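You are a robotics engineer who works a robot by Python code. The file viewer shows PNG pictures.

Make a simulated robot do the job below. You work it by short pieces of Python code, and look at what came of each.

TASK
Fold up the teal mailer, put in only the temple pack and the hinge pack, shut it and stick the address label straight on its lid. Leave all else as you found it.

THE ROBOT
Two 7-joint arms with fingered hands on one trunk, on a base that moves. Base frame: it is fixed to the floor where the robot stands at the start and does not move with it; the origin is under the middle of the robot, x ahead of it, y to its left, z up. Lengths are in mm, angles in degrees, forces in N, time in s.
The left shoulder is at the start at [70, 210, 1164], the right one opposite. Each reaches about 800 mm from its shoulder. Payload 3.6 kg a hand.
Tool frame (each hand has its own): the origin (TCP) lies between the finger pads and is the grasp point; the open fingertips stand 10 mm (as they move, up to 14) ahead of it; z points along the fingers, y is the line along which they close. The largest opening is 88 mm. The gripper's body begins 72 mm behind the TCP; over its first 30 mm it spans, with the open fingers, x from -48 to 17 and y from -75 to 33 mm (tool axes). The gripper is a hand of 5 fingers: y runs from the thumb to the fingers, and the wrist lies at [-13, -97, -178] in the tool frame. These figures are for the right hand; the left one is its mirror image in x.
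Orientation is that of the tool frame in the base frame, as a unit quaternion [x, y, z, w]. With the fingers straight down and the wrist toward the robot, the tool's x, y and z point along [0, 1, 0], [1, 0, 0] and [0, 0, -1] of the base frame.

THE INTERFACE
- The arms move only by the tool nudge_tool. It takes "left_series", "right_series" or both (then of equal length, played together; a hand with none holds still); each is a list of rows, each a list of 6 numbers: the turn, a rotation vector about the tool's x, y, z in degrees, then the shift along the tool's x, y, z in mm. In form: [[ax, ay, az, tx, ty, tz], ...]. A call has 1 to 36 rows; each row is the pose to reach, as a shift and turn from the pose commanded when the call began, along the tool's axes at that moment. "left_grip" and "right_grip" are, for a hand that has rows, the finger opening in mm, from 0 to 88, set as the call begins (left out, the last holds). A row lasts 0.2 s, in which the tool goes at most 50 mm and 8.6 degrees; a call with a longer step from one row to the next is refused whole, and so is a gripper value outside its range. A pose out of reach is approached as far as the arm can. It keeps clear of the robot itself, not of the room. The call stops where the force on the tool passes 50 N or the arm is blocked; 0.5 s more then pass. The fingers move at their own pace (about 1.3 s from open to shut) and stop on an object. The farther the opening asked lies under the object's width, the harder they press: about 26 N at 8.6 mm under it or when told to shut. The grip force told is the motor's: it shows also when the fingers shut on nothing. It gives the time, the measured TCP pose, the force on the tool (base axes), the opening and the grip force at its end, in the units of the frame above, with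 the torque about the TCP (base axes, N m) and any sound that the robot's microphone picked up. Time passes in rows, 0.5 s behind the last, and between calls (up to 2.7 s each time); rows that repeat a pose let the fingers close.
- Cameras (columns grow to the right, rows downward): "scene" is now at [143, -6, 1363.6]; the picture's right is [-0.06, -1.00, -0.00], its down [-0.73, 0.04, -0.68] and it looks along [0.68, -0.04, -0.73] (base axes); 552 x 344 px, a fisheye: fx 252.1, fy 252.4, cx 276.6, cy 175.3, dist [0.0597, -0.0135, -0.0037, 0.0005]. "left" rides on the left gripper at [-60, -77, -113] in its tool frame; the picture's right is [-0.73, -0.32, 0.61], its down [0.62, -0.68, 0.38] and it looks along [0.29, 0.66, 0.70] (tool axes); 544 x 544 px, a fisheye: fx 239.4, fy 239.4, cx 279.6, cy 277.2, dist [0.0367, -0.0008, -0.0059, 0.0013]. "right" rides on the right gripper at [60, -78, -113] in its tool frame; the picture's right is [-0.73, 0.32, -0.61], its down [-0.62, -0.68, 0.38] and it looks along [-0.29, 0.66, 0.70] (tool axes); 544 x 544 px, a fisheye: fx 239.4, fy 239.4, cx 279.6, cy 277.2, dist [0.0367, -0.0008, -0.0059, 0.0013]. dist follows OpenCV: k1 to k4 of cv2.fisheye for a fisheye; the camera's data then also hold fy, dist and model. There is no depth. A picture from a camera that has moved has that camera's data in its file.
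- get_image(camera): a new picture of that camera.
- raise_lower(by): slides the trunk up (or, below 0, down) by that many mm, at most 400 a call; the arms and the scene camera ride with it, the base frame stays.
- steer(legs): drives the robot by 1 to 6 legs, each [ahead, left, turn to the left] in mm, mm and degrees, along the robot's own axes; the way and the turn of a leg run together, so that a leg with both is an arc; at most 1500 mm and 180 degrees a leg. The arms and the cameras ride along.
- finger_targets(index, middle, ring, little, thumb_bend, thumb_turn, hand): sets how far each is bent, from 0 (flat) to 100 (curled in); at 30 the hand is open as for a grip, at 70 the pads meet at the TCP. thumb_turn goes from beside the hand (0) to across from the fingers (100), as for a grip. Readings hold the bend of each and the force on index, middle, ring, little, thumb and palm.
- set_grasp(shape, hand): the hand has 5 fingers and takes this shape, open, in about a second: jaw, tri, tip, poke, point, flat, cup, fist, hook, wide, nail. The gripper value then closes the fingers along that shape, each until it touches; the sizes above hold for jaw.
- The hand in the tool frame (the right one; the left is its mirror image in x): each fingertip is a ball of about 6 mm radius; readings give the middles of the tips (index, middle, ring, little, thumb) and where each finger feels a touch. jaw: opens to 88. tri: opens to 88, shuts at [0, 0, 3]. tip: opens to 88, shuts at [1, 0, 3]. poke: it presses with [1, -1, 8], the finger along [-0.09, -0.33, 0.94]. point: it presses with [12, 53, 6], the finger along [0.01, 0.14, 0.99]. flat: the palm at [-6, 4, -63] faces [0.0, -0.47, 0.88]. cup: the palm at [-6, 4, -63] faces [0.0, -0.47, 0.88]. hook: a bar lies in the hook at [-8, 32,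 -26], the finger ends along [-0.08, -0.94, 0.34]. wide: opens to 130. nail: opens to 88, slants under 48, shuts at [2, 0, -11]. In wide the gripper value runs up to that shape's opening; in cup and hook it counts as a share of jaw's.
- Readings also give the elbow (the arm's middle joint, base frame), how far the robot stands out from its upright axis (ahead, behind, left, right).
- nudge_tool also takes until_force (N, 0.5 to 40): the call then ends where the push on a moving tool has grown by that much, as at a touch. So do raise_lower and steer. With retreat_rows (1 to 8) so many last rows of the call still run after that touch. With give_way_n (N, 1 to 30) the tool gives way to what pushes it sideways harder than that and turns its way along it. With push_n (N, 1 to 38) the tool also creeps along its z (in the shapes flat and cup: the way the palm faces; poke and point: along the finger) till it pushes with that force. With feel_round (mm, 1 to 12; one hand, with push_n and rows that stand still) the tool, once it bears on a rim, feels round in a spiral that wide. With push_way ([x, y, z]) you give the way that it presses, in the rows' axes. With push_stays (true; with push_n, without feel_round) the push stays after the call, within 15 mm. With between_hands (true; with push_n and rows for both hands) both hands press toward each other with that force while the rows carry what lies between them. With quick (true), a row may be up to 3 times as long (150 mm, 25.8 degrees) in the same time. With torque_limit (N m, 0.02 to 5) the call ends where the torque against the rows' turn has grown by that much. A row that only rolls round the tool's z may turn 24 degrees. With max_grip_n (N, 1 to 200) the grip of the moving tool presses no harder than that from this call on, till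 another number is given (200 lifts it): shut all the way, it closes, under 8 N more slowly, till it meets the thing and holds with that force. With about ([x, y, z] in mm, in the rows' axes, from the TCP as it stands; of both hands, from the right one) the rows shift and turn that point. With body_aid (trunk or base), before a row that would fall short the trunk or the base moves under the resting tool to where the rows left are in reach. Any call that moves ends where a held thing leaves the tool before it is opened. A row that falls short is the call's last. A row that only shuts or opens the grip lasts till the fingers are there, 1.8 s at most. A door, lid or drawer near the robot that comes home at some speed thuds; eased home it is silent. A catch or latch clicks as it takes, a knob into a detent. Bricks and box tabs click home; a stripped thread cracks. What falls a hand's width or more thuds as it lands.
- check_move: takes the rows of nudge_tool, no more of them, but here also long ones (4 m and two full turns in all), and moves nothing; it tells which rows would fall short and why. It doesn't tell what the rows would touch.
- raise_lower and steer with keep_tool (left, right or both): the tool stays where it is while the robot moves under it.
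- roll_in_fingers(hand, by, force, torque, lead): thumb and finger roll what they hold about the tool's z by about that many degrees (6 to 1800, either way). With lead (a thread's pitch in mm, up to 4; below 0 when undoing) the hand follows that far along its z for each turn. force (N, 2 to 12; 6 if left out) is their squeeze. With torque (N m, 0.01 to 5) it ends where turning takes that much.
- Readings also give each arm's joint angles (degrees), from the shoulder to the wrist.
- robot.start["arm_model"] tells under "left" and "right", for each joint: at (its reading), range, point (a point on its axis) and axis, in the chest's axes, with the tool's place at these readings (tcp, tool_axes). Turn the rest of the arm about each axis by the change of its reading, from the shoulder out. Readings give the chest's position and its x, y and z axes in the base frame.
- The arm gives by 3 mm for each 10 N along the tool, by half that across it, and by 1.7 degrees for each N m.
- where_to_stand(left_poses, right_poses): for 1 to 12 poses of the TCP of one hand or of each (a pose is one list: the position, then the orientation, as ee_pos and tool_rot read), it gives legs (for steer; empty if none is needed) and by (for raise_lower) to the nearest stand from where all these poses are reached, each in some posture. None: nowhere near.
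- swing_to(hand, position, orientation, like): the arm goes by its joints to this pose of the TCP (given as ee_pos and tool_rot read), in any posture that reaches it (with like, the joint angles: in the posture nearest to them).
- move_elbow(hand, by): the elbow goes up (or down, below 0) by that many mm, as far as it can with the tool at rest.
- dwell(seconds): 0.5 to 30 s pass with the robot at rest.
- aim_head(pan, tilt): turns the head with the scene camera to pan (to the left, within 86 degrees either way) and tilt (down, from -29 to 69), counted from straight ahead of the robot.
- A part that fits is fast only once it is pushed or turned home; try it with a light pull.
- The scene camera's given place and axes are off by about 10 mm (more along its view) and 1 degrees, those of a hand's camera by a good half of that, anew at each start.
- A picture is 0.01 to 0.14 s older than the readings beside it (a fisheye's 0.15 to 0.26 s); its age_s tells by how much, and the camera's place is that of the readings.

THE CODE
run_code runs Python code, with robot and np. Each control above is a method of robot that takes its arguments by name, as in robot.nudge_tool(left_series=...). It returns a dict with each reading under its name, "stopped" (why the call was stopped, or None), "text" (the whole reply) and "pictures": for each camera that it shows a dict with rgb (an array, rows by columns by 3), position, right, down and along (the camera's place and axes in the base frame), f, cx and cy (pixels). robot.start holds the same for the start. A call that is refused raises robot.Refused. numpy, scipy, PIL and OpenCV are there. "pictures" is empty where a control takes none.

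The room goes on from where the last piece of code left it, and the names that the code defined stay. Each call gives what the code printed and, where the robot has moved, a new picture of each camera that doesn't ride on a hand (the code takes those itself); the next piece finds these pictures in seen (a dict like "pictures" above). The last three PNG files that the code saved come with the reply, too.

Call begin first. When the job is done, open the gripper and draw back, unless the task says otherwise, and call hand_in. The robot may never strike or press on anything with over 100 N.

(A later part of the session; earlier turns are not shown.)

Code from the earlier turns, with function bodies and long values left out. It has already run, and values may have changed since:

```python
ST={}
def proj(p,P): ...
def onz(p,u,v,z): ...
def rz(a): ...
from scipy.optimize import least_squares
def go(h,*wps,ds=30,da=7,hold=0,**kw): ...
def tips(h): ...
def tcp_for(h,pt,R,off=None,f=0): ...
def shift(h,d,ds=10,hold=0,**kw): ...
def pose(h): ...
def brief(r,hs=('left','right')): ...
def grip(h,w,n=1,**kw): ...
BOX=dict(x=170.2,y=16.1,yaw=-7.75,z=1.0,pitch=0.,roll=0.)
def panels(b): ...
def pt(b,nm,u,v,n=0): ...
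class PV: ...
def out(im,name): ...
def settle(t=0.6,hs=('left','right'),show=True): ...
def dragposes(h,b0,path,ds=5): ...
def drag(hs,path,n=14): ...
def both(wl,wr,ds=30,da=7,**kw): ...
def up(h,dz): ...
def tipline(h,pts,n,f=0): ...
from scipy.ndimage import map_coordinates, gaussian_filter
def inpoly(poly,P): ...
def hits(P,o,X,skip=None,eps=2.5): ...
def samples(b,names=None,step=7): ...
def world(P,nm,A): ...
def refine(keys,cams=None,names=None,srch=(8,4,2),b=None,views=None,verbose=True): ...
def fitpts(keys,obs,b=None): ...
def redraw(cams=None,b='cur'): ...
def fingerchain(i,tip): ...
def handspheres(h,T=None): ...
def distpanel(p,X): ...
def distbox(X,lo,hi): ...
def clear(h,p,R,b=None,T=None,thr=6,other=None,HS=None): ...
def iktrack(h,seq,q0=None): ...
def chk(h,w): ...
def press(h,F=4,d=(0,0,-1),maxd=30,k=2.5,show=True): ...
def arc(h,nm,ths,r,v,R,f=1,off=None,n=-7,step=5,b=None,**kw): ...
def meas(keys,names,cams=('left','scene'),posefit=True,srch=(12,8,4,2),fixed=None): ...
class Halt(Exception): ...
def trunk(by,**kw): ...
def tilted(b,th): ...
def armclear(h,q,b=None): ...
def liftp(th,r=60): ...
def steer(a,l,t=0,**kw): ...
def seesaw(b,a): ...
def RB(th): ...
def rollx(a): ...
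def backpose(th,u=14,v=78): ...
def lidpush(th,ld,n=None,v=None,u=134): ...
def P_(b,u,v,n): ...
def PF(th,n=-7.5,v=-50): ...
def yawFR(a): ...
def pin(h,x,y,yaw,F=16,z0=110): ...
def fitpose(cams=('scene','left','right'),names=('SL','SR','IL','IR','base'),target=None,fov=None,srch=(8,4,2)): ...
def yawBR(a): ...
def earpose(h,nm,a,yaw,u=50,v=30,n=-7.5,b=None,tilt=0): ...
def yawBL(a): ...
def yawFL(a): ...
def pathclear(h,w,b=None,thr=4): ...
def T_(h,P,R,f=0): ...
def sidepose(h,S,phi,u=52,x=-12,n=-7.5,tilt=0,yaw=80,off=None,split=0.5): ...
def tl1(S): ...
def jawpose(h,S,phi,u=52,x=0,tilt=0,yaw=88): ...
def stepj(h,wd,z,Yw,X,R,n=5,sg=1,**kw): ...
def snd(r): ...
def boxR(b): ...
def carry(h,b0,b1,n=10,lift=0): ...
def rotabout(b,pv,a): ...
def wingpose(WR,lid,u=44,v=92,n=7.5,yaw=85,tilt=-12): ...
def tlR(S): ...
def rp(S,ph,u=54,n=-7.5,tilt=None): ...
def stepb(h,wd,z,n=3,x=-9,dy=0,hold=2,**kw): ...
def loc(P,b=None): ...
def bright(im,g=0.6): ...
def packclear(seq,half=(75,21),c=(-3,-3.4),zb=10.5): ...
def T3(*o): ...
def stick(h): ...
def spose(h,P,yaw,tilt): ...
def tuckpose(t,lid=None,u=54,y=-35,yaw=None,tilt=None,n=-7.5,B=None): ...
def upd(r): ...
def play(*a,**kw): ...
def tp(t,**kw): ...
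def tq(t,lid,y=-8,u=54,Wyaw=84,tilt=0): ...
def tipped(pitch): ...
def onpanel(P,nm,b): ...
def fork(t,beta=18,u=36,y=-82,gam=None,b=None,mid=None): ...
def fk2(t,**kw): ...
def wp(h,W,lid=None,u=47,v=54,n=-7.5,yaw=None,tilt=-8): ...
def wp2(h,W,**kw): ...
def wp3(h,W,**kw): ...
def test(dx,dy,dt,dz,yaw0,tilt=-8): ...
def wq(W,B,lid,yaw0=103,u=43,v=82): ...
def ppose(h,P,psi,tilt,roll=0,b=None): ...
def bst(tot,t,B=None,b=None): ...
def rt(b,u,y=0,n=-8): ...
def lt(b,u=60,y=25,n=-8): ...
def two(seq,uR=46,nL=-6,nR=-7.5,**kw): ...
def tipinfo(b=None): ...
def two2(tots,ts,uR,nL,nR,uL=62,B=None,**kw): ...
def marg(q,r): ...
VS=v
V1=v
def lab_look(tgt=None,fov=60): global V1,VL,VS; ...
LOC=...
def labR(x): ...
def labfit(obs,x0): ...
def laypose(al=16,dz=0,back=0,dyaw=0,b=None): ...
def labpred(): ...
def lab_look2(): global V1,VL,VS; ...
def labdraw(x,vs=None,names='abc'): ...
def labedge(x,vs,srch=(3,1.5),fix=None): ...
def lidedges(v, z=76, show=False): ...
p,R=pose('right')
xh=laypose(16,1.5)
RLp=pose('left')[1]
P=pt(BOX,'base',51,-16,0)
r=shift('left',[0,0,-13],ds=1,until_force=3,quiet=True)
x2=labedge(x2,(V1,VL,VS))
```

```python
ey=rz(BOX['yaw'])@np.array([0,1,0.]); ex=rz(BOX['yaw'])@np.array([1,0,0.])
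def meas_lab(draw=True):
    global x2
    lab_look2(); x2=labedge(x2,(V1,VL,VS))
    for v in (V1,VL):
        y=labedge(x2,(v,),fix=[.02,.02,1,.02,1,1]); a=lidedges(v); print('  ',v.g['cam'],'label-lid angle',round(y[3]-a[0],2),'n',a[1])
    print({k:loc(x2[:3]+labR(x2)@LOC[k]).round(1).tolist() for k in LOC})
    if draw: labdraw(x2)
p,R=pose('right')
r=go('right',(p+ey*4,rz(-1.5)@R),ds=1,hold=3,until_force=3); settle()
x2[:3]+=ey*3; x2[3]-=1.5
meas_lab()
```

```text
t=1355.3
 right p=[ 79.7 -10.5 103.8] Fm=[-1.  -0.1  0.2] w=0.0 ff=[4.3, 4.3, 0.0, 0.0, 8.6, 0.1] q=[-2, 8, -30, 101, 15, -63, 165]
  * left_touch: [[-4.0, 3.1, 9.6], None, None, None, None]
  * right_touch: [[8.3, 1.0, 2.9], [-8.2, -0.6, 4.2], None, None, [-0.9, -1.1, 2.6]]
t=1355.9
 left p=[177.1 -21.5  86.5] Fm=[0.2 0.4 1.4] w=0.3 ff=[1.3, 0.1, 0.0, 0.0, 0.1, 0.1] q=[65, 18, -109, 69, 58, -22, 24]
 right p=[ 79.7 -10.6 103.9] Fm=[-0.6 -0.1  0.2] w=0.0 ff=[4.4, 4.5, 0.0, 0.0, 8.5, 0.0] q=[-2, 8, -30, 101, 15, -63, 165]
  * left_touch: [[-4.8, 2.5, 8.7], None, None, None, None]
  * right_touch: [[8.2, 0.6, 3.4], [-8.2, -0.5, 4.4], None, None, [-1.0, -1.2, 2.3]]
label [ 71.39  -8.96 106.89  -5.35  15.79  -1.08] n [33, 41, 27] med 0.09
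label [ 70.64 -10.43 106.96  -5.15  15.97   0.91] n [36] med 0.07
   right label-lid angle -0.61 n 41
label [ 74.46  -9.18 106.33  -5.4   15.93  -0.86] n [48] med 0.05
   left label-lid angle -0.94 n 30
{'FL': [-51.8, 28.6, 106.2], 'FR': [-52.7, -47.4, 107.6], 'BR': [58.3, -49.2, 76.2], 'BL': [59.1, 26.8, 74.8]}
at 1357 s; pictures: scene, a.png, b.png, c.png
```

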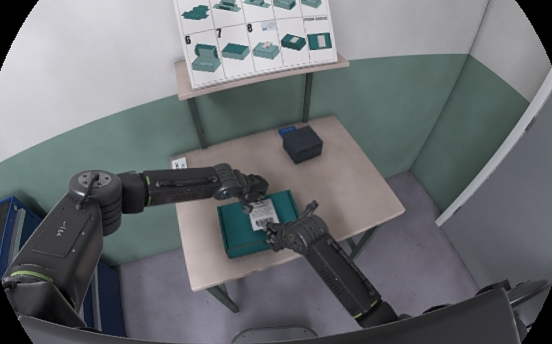

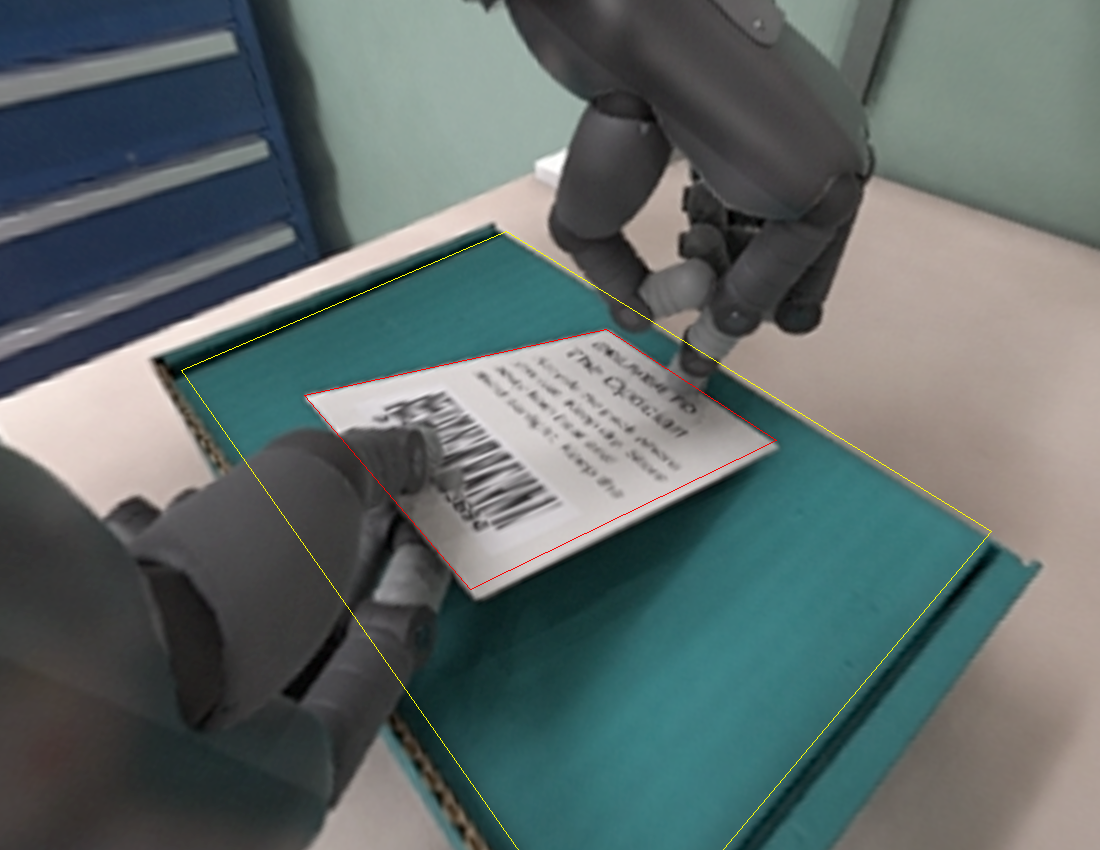

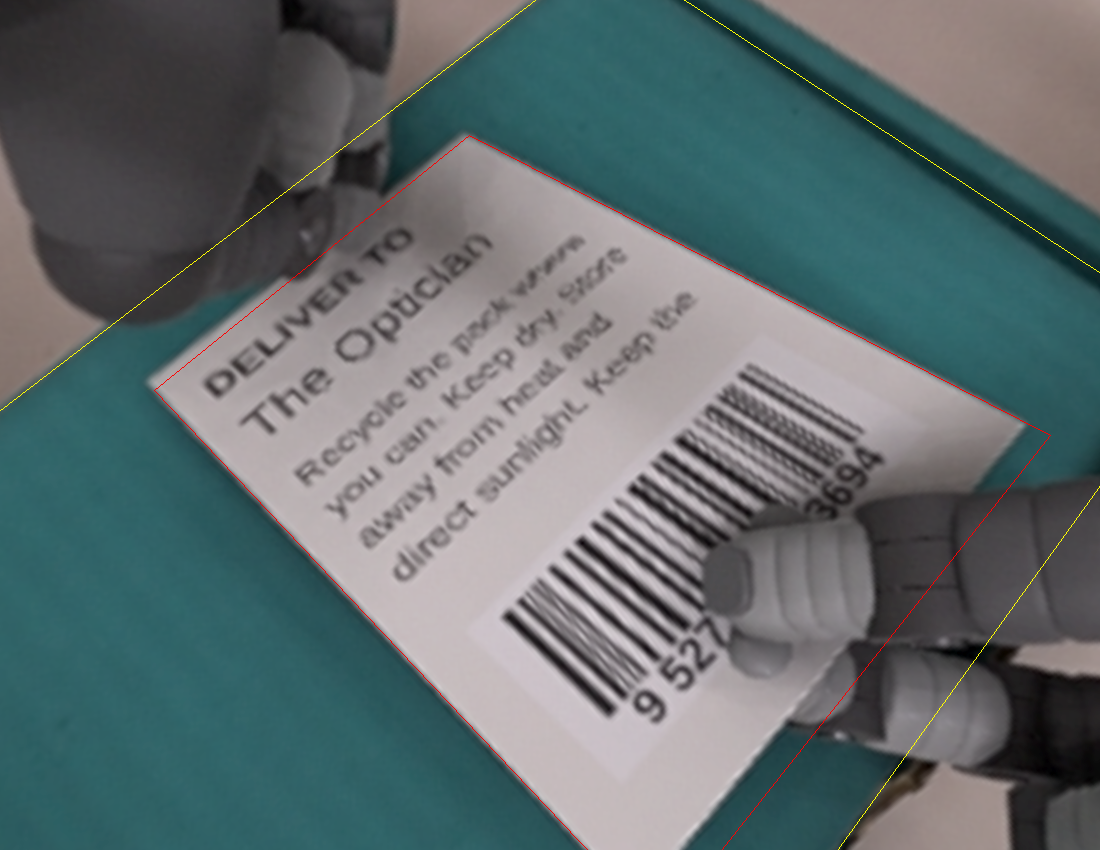

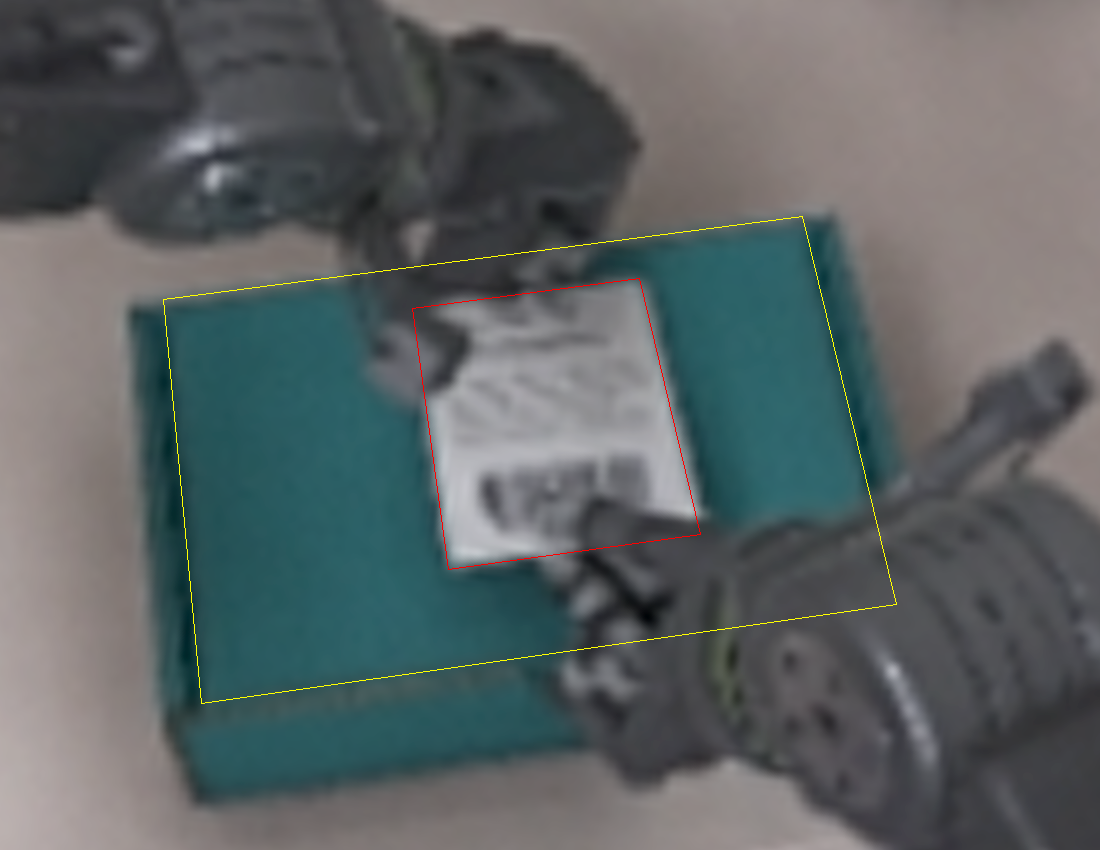

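```python
r=upd(robot.nudge_tool(right_series=[[0,0,0,*(pose('right')[1].T@(-ey*1.5)).tolist()]]*3)); print(pose('right')[0].round(1))
meas_lab(False)
r=upd(robot.nudge_tool(left_series=[[0,0,0,0,0,0]]*12,push_n=6,push_way=[0,0,1],push_stays=True)); print(r['stopped']); brief(r)
print(loc(tips('left')[0]).round(1))
meas_lab()
```

```text
[ 78.8 -13.8 105.3]
label [ 70.46 -10.49 108.3   -4.47  16.42  -1.58] n [33, 35, 25] med 0.1
label [ 69.63 -12.45 108.34  -4.14  16.67   0.94] n [34] med 0.09
   right label-lid angle 0.29 n 41
label [ 70.63 -10.49 108.3   -4.49  16.48  -1.58] n [35] med 0.07
   left label-lid angle -0.06 n 25
{'FL': [-53.3, 27.0, 107.3], 'FR': [-52.8, -49.0, 109.3], 'BR': [57.8, -49.1, 76.7], 'BL': [57.3, 26.9, 74.7]}
None
t=1363.0
 left p=[177.4 -22.1  86.5] Fm=[ 0.3 -0.   5.6] w=0.3 ff=[5.2, 0.0, 0.0, 0.0, 0.0, 0.1] q=[65, 18, -109, 69, 58, -22, 23]
 right p=[ 78.9 -13.5 105.3] Fm=[-0.1  0.2 -0.3] w=0.0 ff=[3.2, 6.2, 0.0, 0.0, 9.1, 0.0] q=[-2, 8, -29, 102, 16, -63, 164]
  * left_still pressing with: 6
  * left_touch: [[-4.4, 4.2, 8.6], None, None, None, None]
  * right_touch: [[7.1, 0.6, 2.8], [-5.0, -1.2, 2.6], None, None, [-1.0, -2.1, 2.6]]
[ 53.3 -16.   83.4]
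label [ 70.29 -11.43 108.44  -4.2   16.59  -1.13] n [33, 40, 25] med 0.1
label [ 69.52 -13.01 108.8   -4.08  16.72   0.45] n [36] med 0.1
   right label-lid angle 0.36 n 43
label [ 70.07 -11.43 108.44  -4.17  16.49  -1.13] n [40] med 0.09
   left label-lid angle 0.29 n 28
{'FL': [-53.5, 26.0, 107.7], 'FR': [-52.8, -49.9, 109.2], 'BR': [57.7, -49.5, 76.2], 'BL': [57.0, 26.4, 74.8]}
at 1364 s; pictures: scene, a.png, b.png, c.png
```

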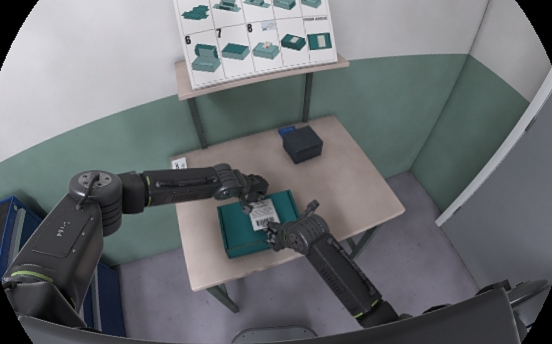

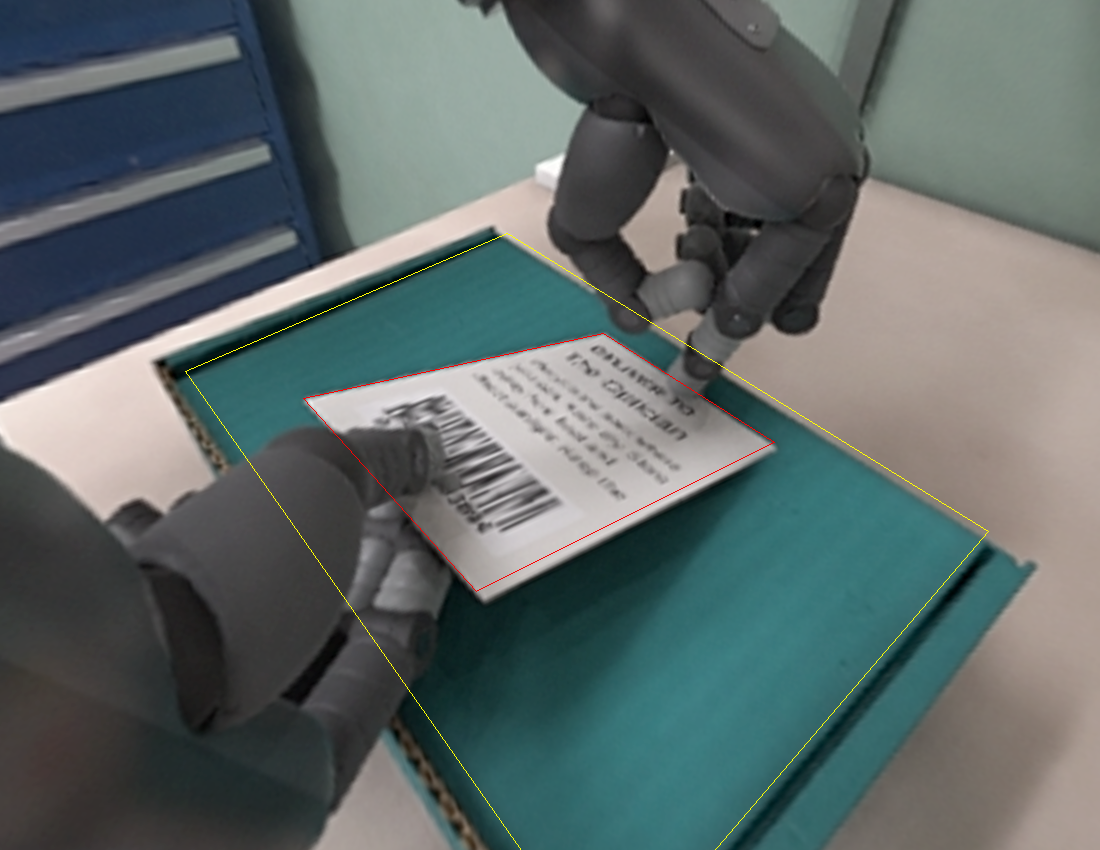

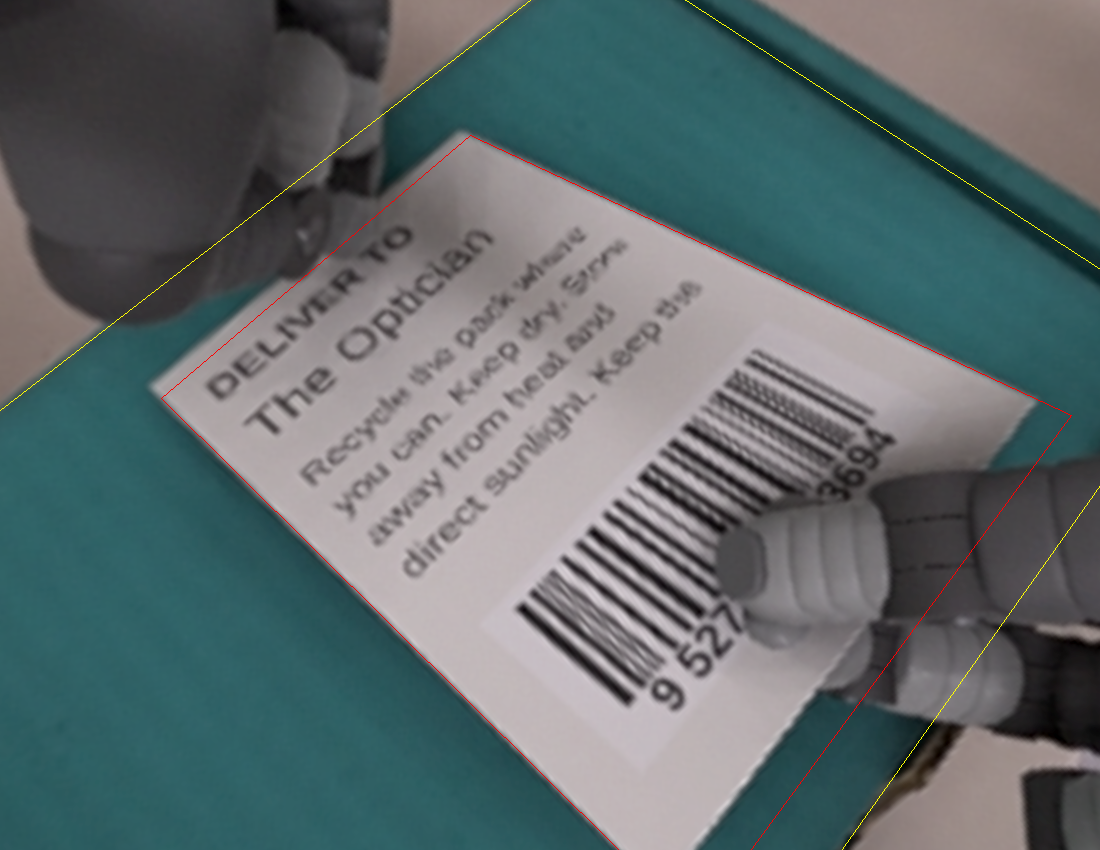

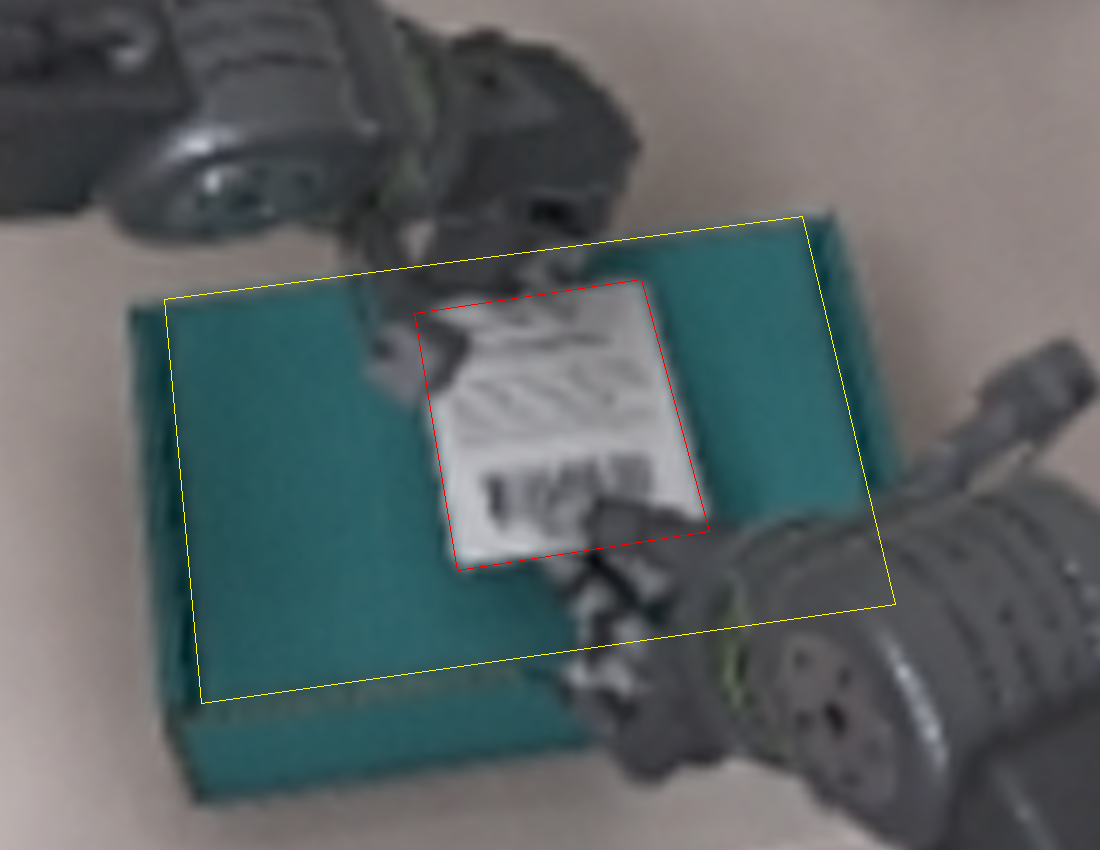

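```python
x2[:3]+=ex*2.8
r=grip('right',11,n=4); brief(r); print(ST['right_fingertips'])
meas_lab()
p,R=pose('right')
def mind(p,R):
    nm,C,rr=handspheres('right'); X=C@R.T+p
    return min((distpanel(q,X)-rr).min() for q in panels(BOX).values())
for back in (0,6,12,18,24,30,40):
    print(back,[round(mind(p-ex*back-[0,0,dz],R),1) for dz in (0,4,8,12,16)])
```

```text
t=1366.5
 left p=[176.4 -22.5  83.3] Fm=[ 1.2 -0.9  4.3] w=0.3 ff=[5.6, 0.1, 0.1, 0.1, 0.0, 0.0] q=[65, 18, -109, 68, 59, -22, 23]
 right p=[ 78.7 -13.6 105.4] Fm=[-0.4  0.2  0.3] w=9.3 ff=[0.5, 1.3, 0.1, 0.0, 0.0, 0.1] q=[-2, 8, -29, 102, 15, -64, 165]
  * left_still pressing with: 6
  * left_touch: [[-6.1, -5.6, 5.5], None, None, None, None]
  * right_touch: [[8.6, 7.6, 3.5], [-5.0, 41.3, -23.5], None, None, None]
[[6.2, 11.8, 4.1], [-5.2, 12.0, 4.3], [-21.5, -5.9, -45.6], [-30.1, -7.5, -51.6], [-0.4, -12.2, 2.8]]
label [ 65.83  -8.17 104.95  -4.68  15.04  -0.76] n [26, 32, 24] med 0.09
label [ 63.04  -8.67 105.17  -5.    14.48   0.25] n [25] med 0.06
   right label-lid angle -0.64 n 31
label [ 67.81  -8.28 104.38  -4.73  14.68  -0.89] n [52] med 0.11
   left label-lid angle -0.24 n 36
{'FL': [-57.8, 29.0, 104.5], 'FR': [-57.9, -47.0, 105.4], 'BR': [53.4, -47.6, 75.5], 'BL': [53.6, 28.4, 74.5]}
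0 [np.float64(2.7), np.float64(-1.0), np.float64(-4.8), np.float64(-7.1), np.float64(-7.5)]
6 [np.float64(4.0), np.float64(-0.0), np.float64(-4.0), np.float64(-7.9), np.float64(-7.9)]
12 [np.float64(5.0), np.float64(1.0), np.float64(-2.9), np.float64(-6.3), np.float64(-6.6)]
18 [np.float64(6.1), np.float64(2.2), np.float64(-1.6), np.float64(-4.6), np.float64(-7.4)]
24 [np.float64(8.3), np.float64(4.8), np.float64(0.9), np.float64(-3.1), np.float64(-6.3)]
30 [np.float64(10.3), np.float64(6.7), np.float64(3.5), np.float64(-0.4), np.float64(-4.0)]
40 [np.float64(14.8), np.float64(11.1), np.float64(7.5), np.float64(4.1), np.float64(1.3)]
at 1369 s; pictures: scene, a.png, b.png, c.png
```

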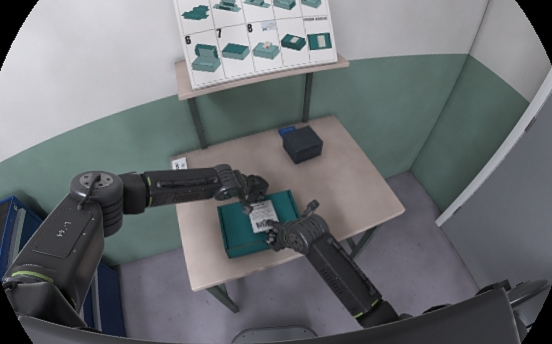

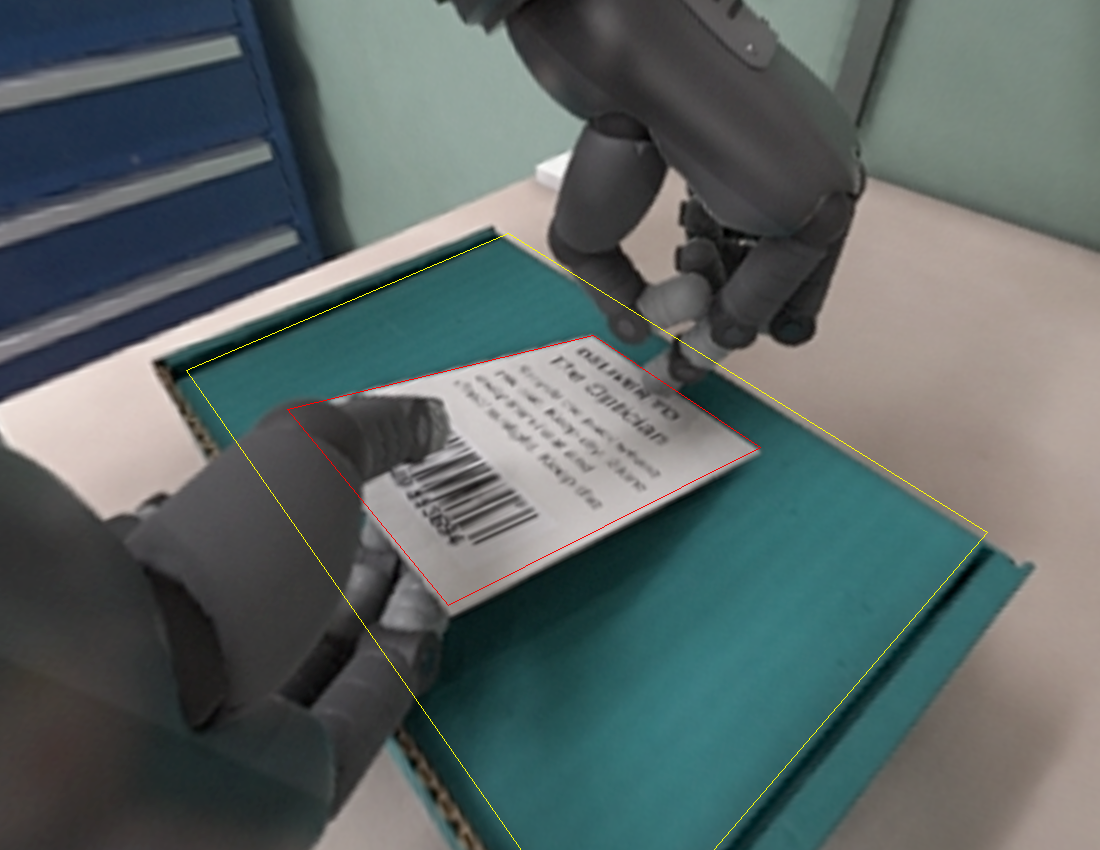

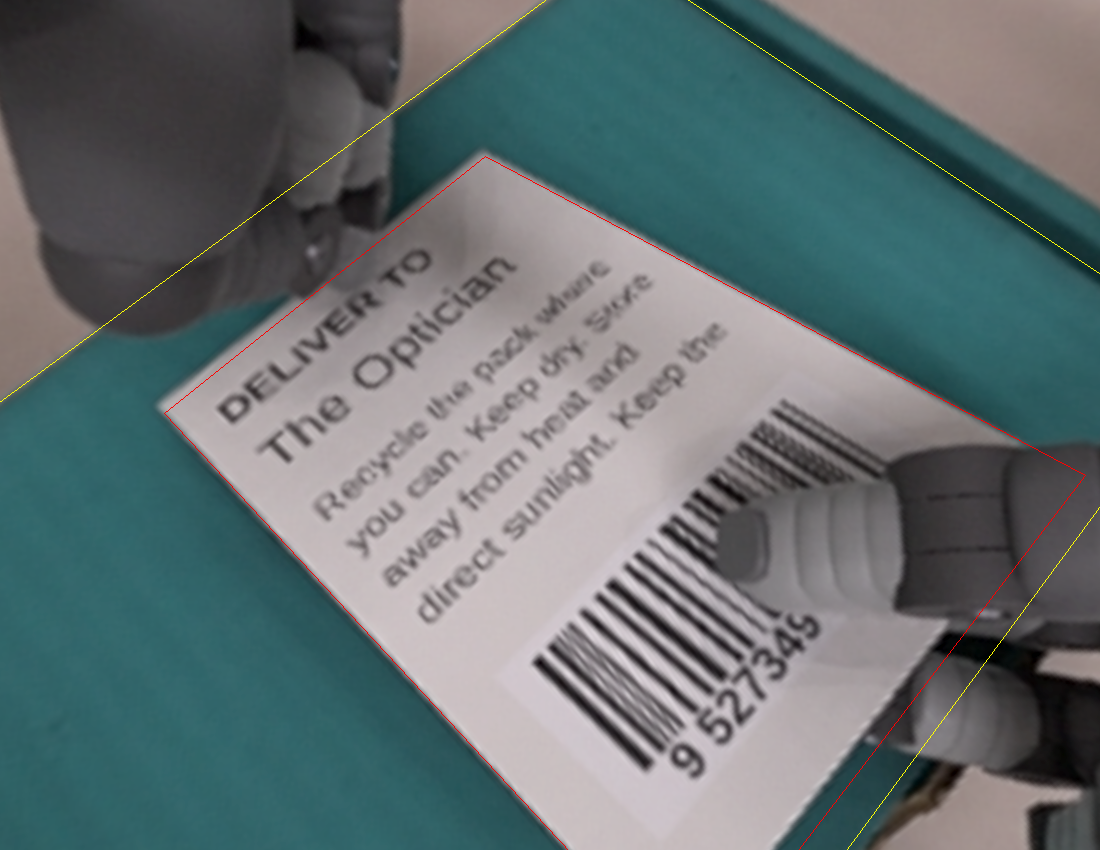

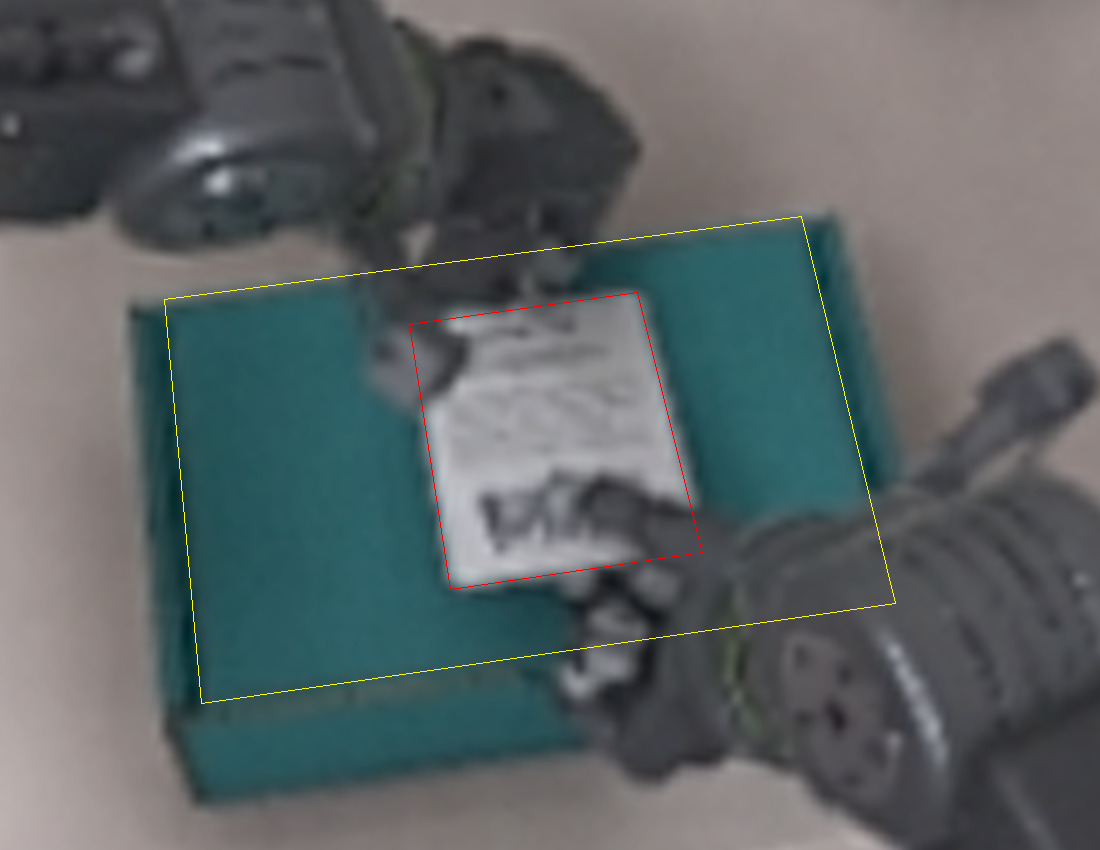

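```python
p0_,R0_=pose('right')
r=go('right',(p0_-ex*3+[0,0,1.5],R0_),(p0_-ex*14+[0,0,1],R0_),ds=1.5,hold=2); print(loc(tips('left')[0]).round(1),[loc(t).round(0) for t in tips('right')[:2]])
meas_lab()
```

```text
t=1372.8
 right p=[ 66.5 -12.6 105.6] Fm=[ 0.  -0.  -0.2] w=10.6 ff=[0.0, 0.0, 0.1, 0.0, 0.0, 0.0] q=[-4, 9, -29, 104, 15, -64, 165]
  * left_still pressing with: 6
  * left_touch: [[-5.5, -0.7, 7.5], None, None, None, None]
[ 50.  -14.4  82. ] [array([-53., -20.,  94.]), array([-61.,  -8.,  94.])]
label [62.69  0.23 97.55 -8.52 12.82  2.23] n [35, 12, 27] med 0.14
label [62.71 -0.1  97.74 -8.43 12.87  2.26] n [35] med 0.1
   right label-lid angle -3.92 n 43
label [60.29  1.25 97.54 -8.91 12.82  2.21] n [27] med 0.02
   left label-lid angle -4.28 n 29
{'FL': [-58.6, 37.0, 99.0], 'FR': [-64.7, -38.7, 96.1], 'BR': [47.5, -46.8, 70.5], 'BL': [53.6, 28.9, 73.4]}
at 1374 s; pictures: scene, a.png, b.png, c.png
```

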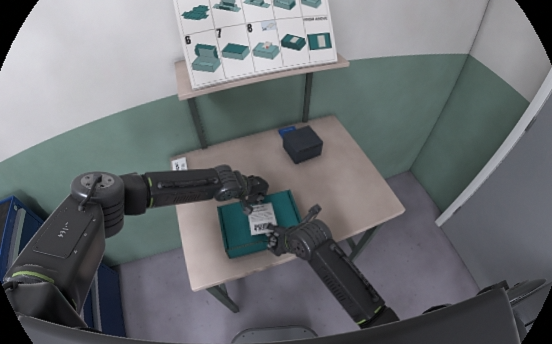

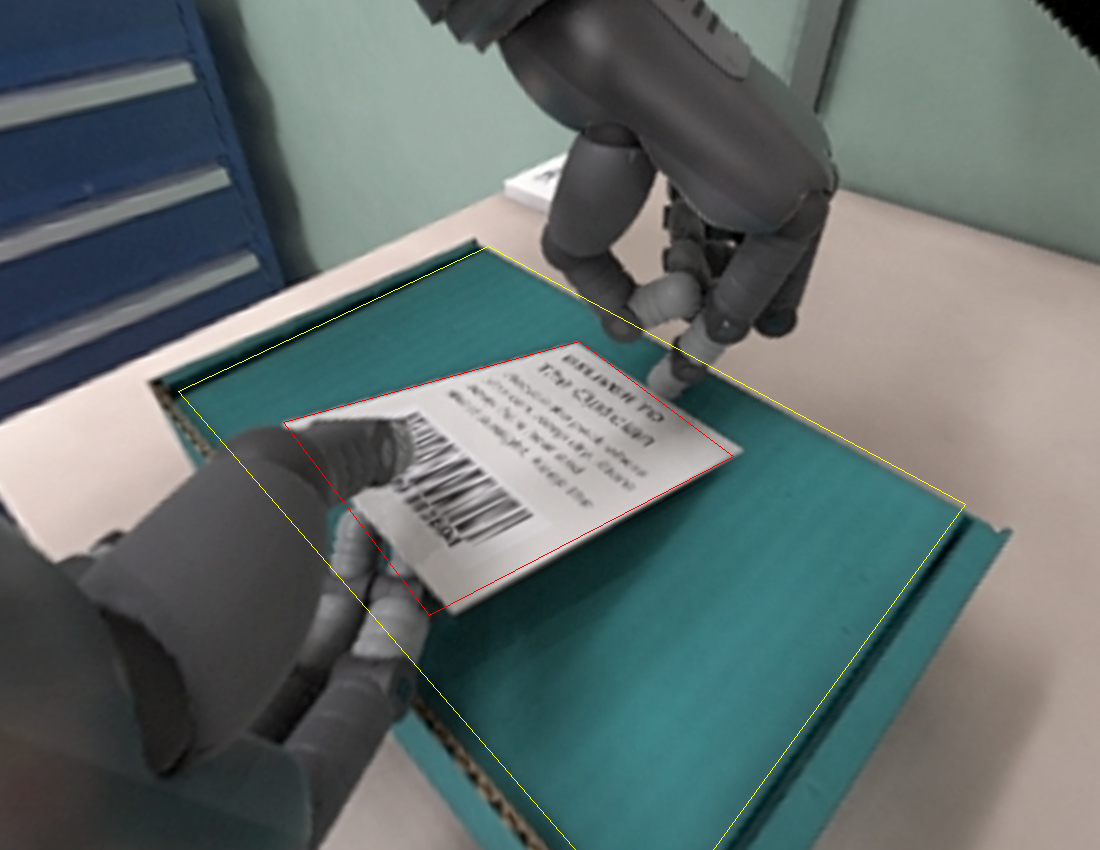

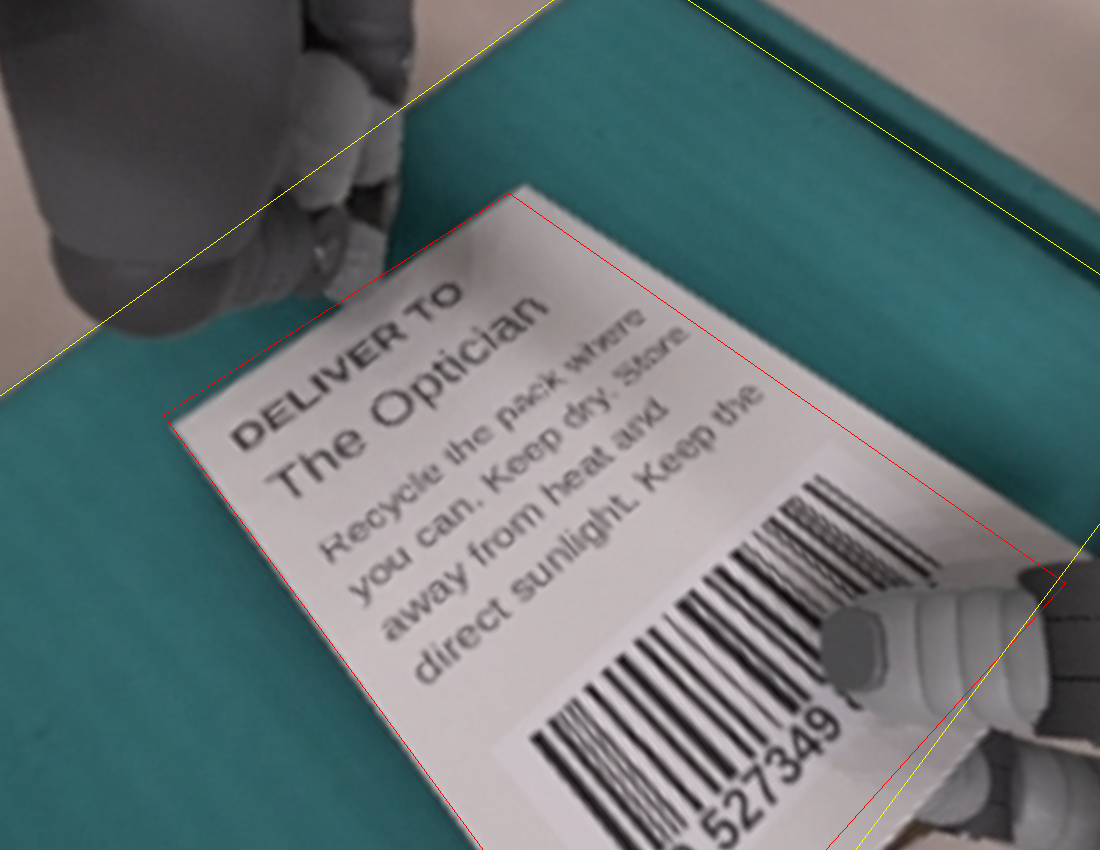

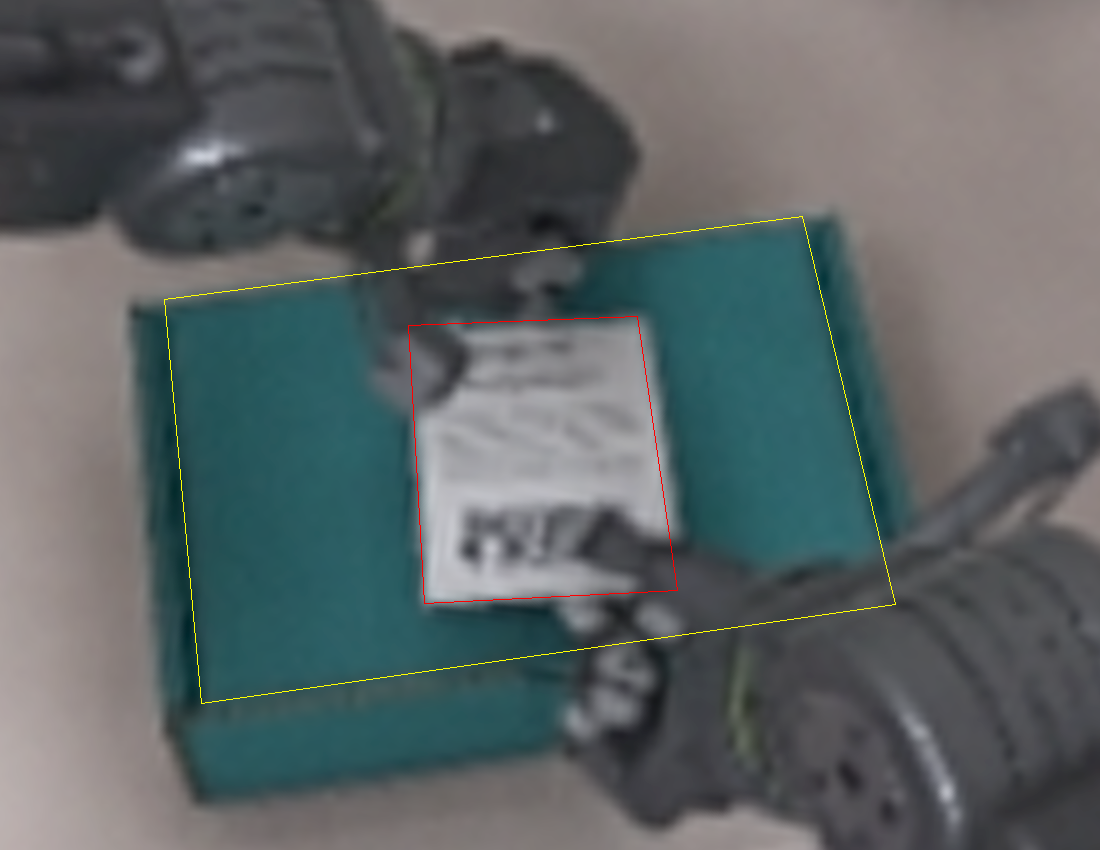

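```python
p,R=pose('right')
r=go('right',(p+ex*8+[0,0,1],R),ds=1.5,hold=2); print([loc(t).round(0) for t in np.array(tips('right'))[[0,1,4]]])
lab_look2(); labdraw(None)
```

```text
t=1376.3
 right p=[ 74.6 -13.5 108. ] Fm=[0.3 0.4 0.2] w=10.6 ff=[0.0, 0.0, 0.0, 0.1, 0.0, 0.1] q=[-3, 8, -29, 103, 15, -64, 164]
  * left_still pressing with: 6
  * left_touch: [[-6.0, -6.1, 6.2], None, None, None, None]
[array([-45., -21.,  97.]), array([-53.,  -8.,  97.]), array([-43., -10., 119.])]
at 1378 s; pictures: scene, a.png, b.png, c.png
```

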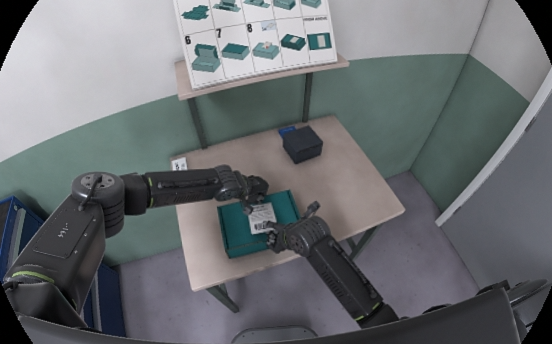

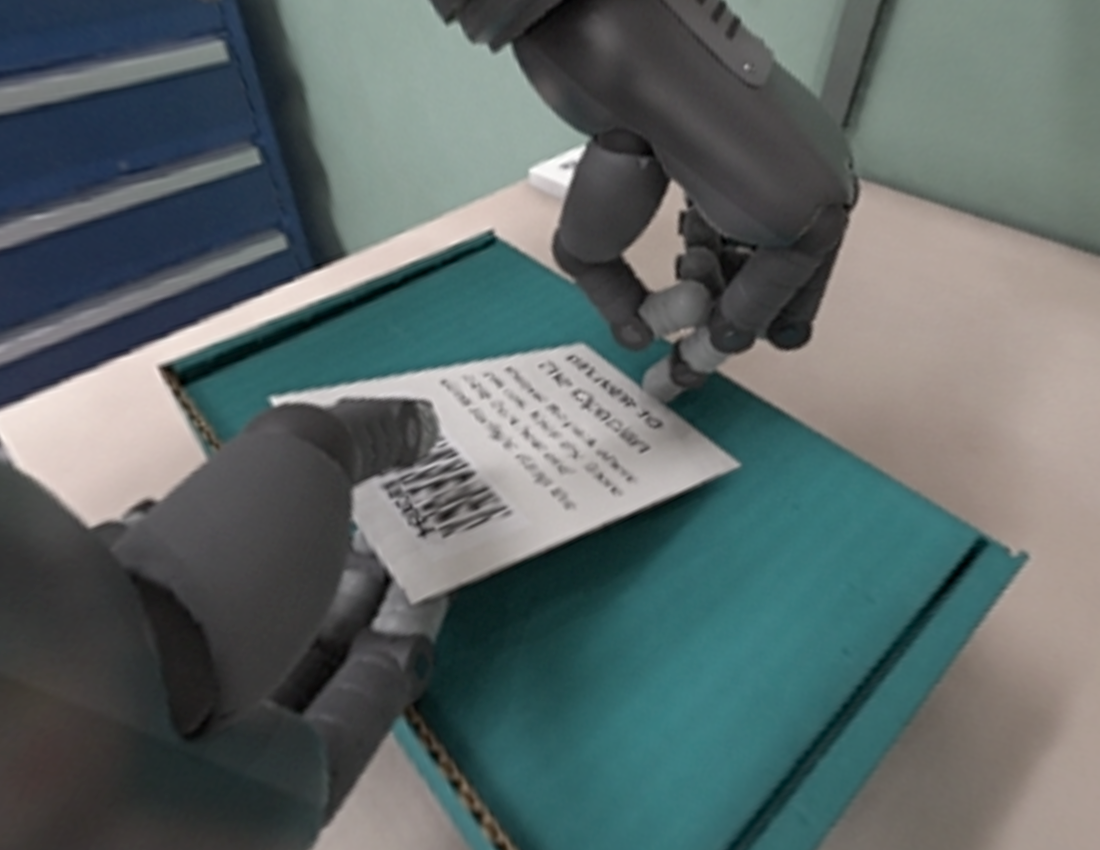

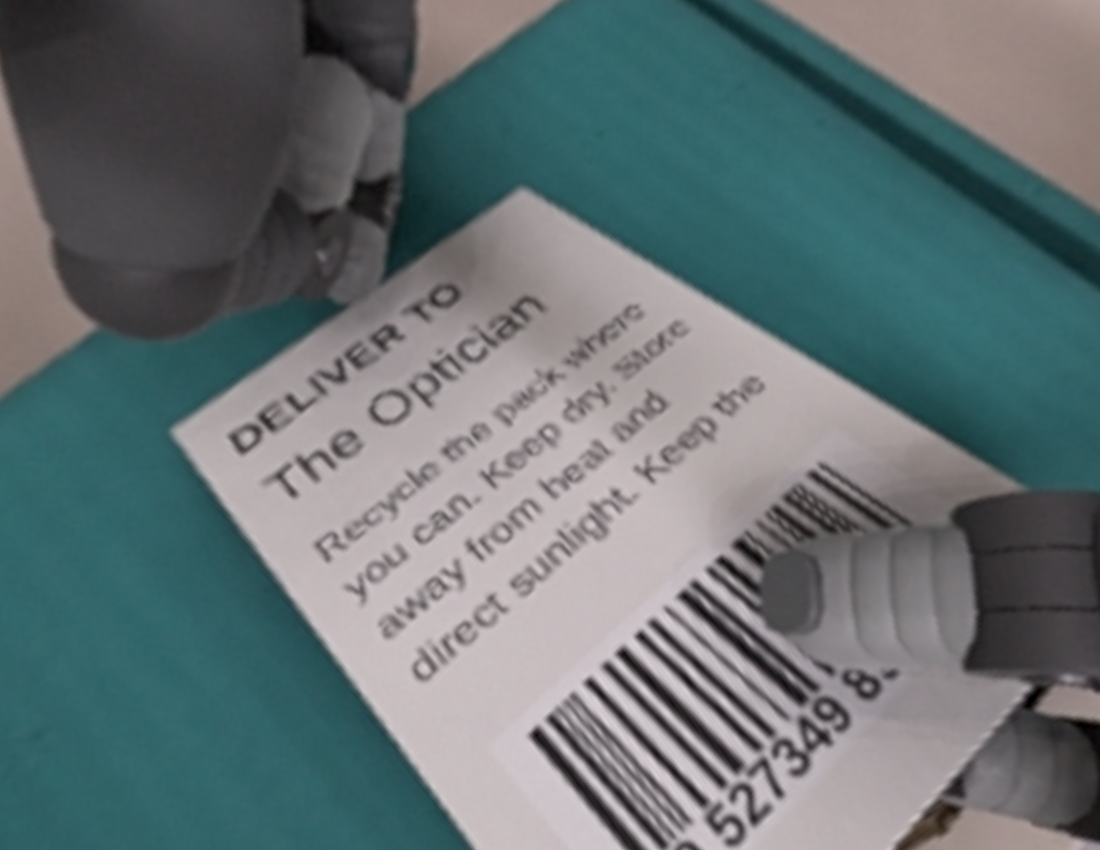

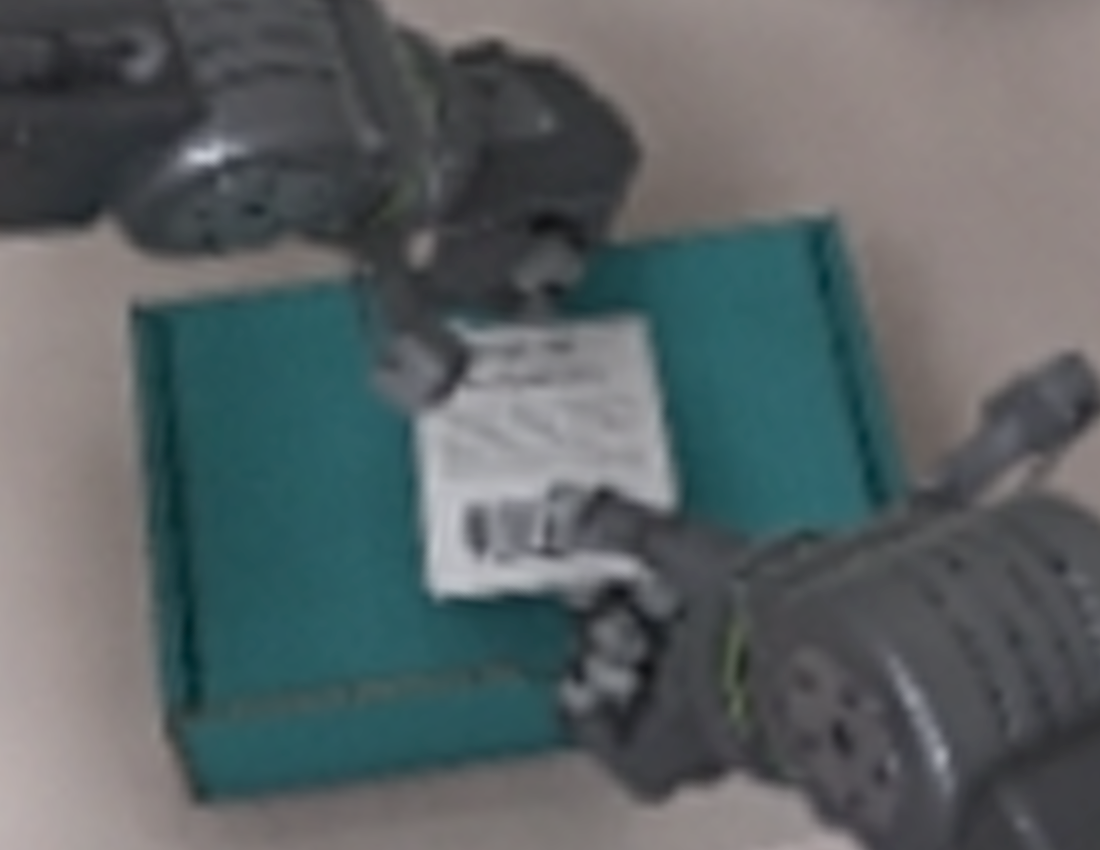

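```python
obs=[(V1,'FL',(270,398),1),(V1,'FR',(412,603),1),(V1,'BR',(740,465),1),(V1,'BL',(583,343),1),(VL,'BL',(170,430),1),(VL,'BR',(523,185),1),(VS,'BR',(646,316),.5),(VS,'FL',(433,599),.5)]
x2,e=labfit(obs,x2); print(x2.round(1),e.round(1)); x2=labedge(x2,(V1,VL,VS))
print({k:loc(x2[:3]+labR(x2)@LOC[k]).round(1).tolist() for k in LOC})
p,R=pose('right')
r=go('right',(p+ey*9,R),ds=3,hold=2); print([loc(t).round(0) for t in np.array(tips('right'))[[0,1,4]]])
lab_look2(); labdraw(x2)
```

```text
[ 61.1  -2.1 107.   -7.6  16.5   0.8] [-0.3  1.5 -0.  -1.1 -3.1 -5.  -1.9 -2.8  6.2 -4.8 -2.9  3.4 -2.3  0.5 -0.6 -1. ]
label [ 62.81   0.4  108.05  -8.24  16.93  -3.38] n [31, 42, 22] med 0.12
{'FL': [-59.6, 37.2, 105.9], 'FR': [-63.4, -38.6, 110.2], 'BR': [46.7, -46.0, 76.6], 'BL': [50.4, 29.8, 72.3]}
t=1379.7
 right p=[ 74.9  -4.2 107. ] Fm=[ 0.1 -0.2 -0.1] w=10.6 ff=[0.1, 0.0, 0.0, 0.0, 0.0, 0.1] q=[-3, 8, -30, 103, 14, -64, 165]
  * left_still pressing with: 6
  * left_touch: [[-5.5, -7.2, 6.2], None, None, None, None]
[array([-45., -11.,  96.]), array([-53.,   1.,  96.]), array([-44.,  -0., 118.])]
at 1382 s; pictures: scene, a.png, b.png, c.png
```

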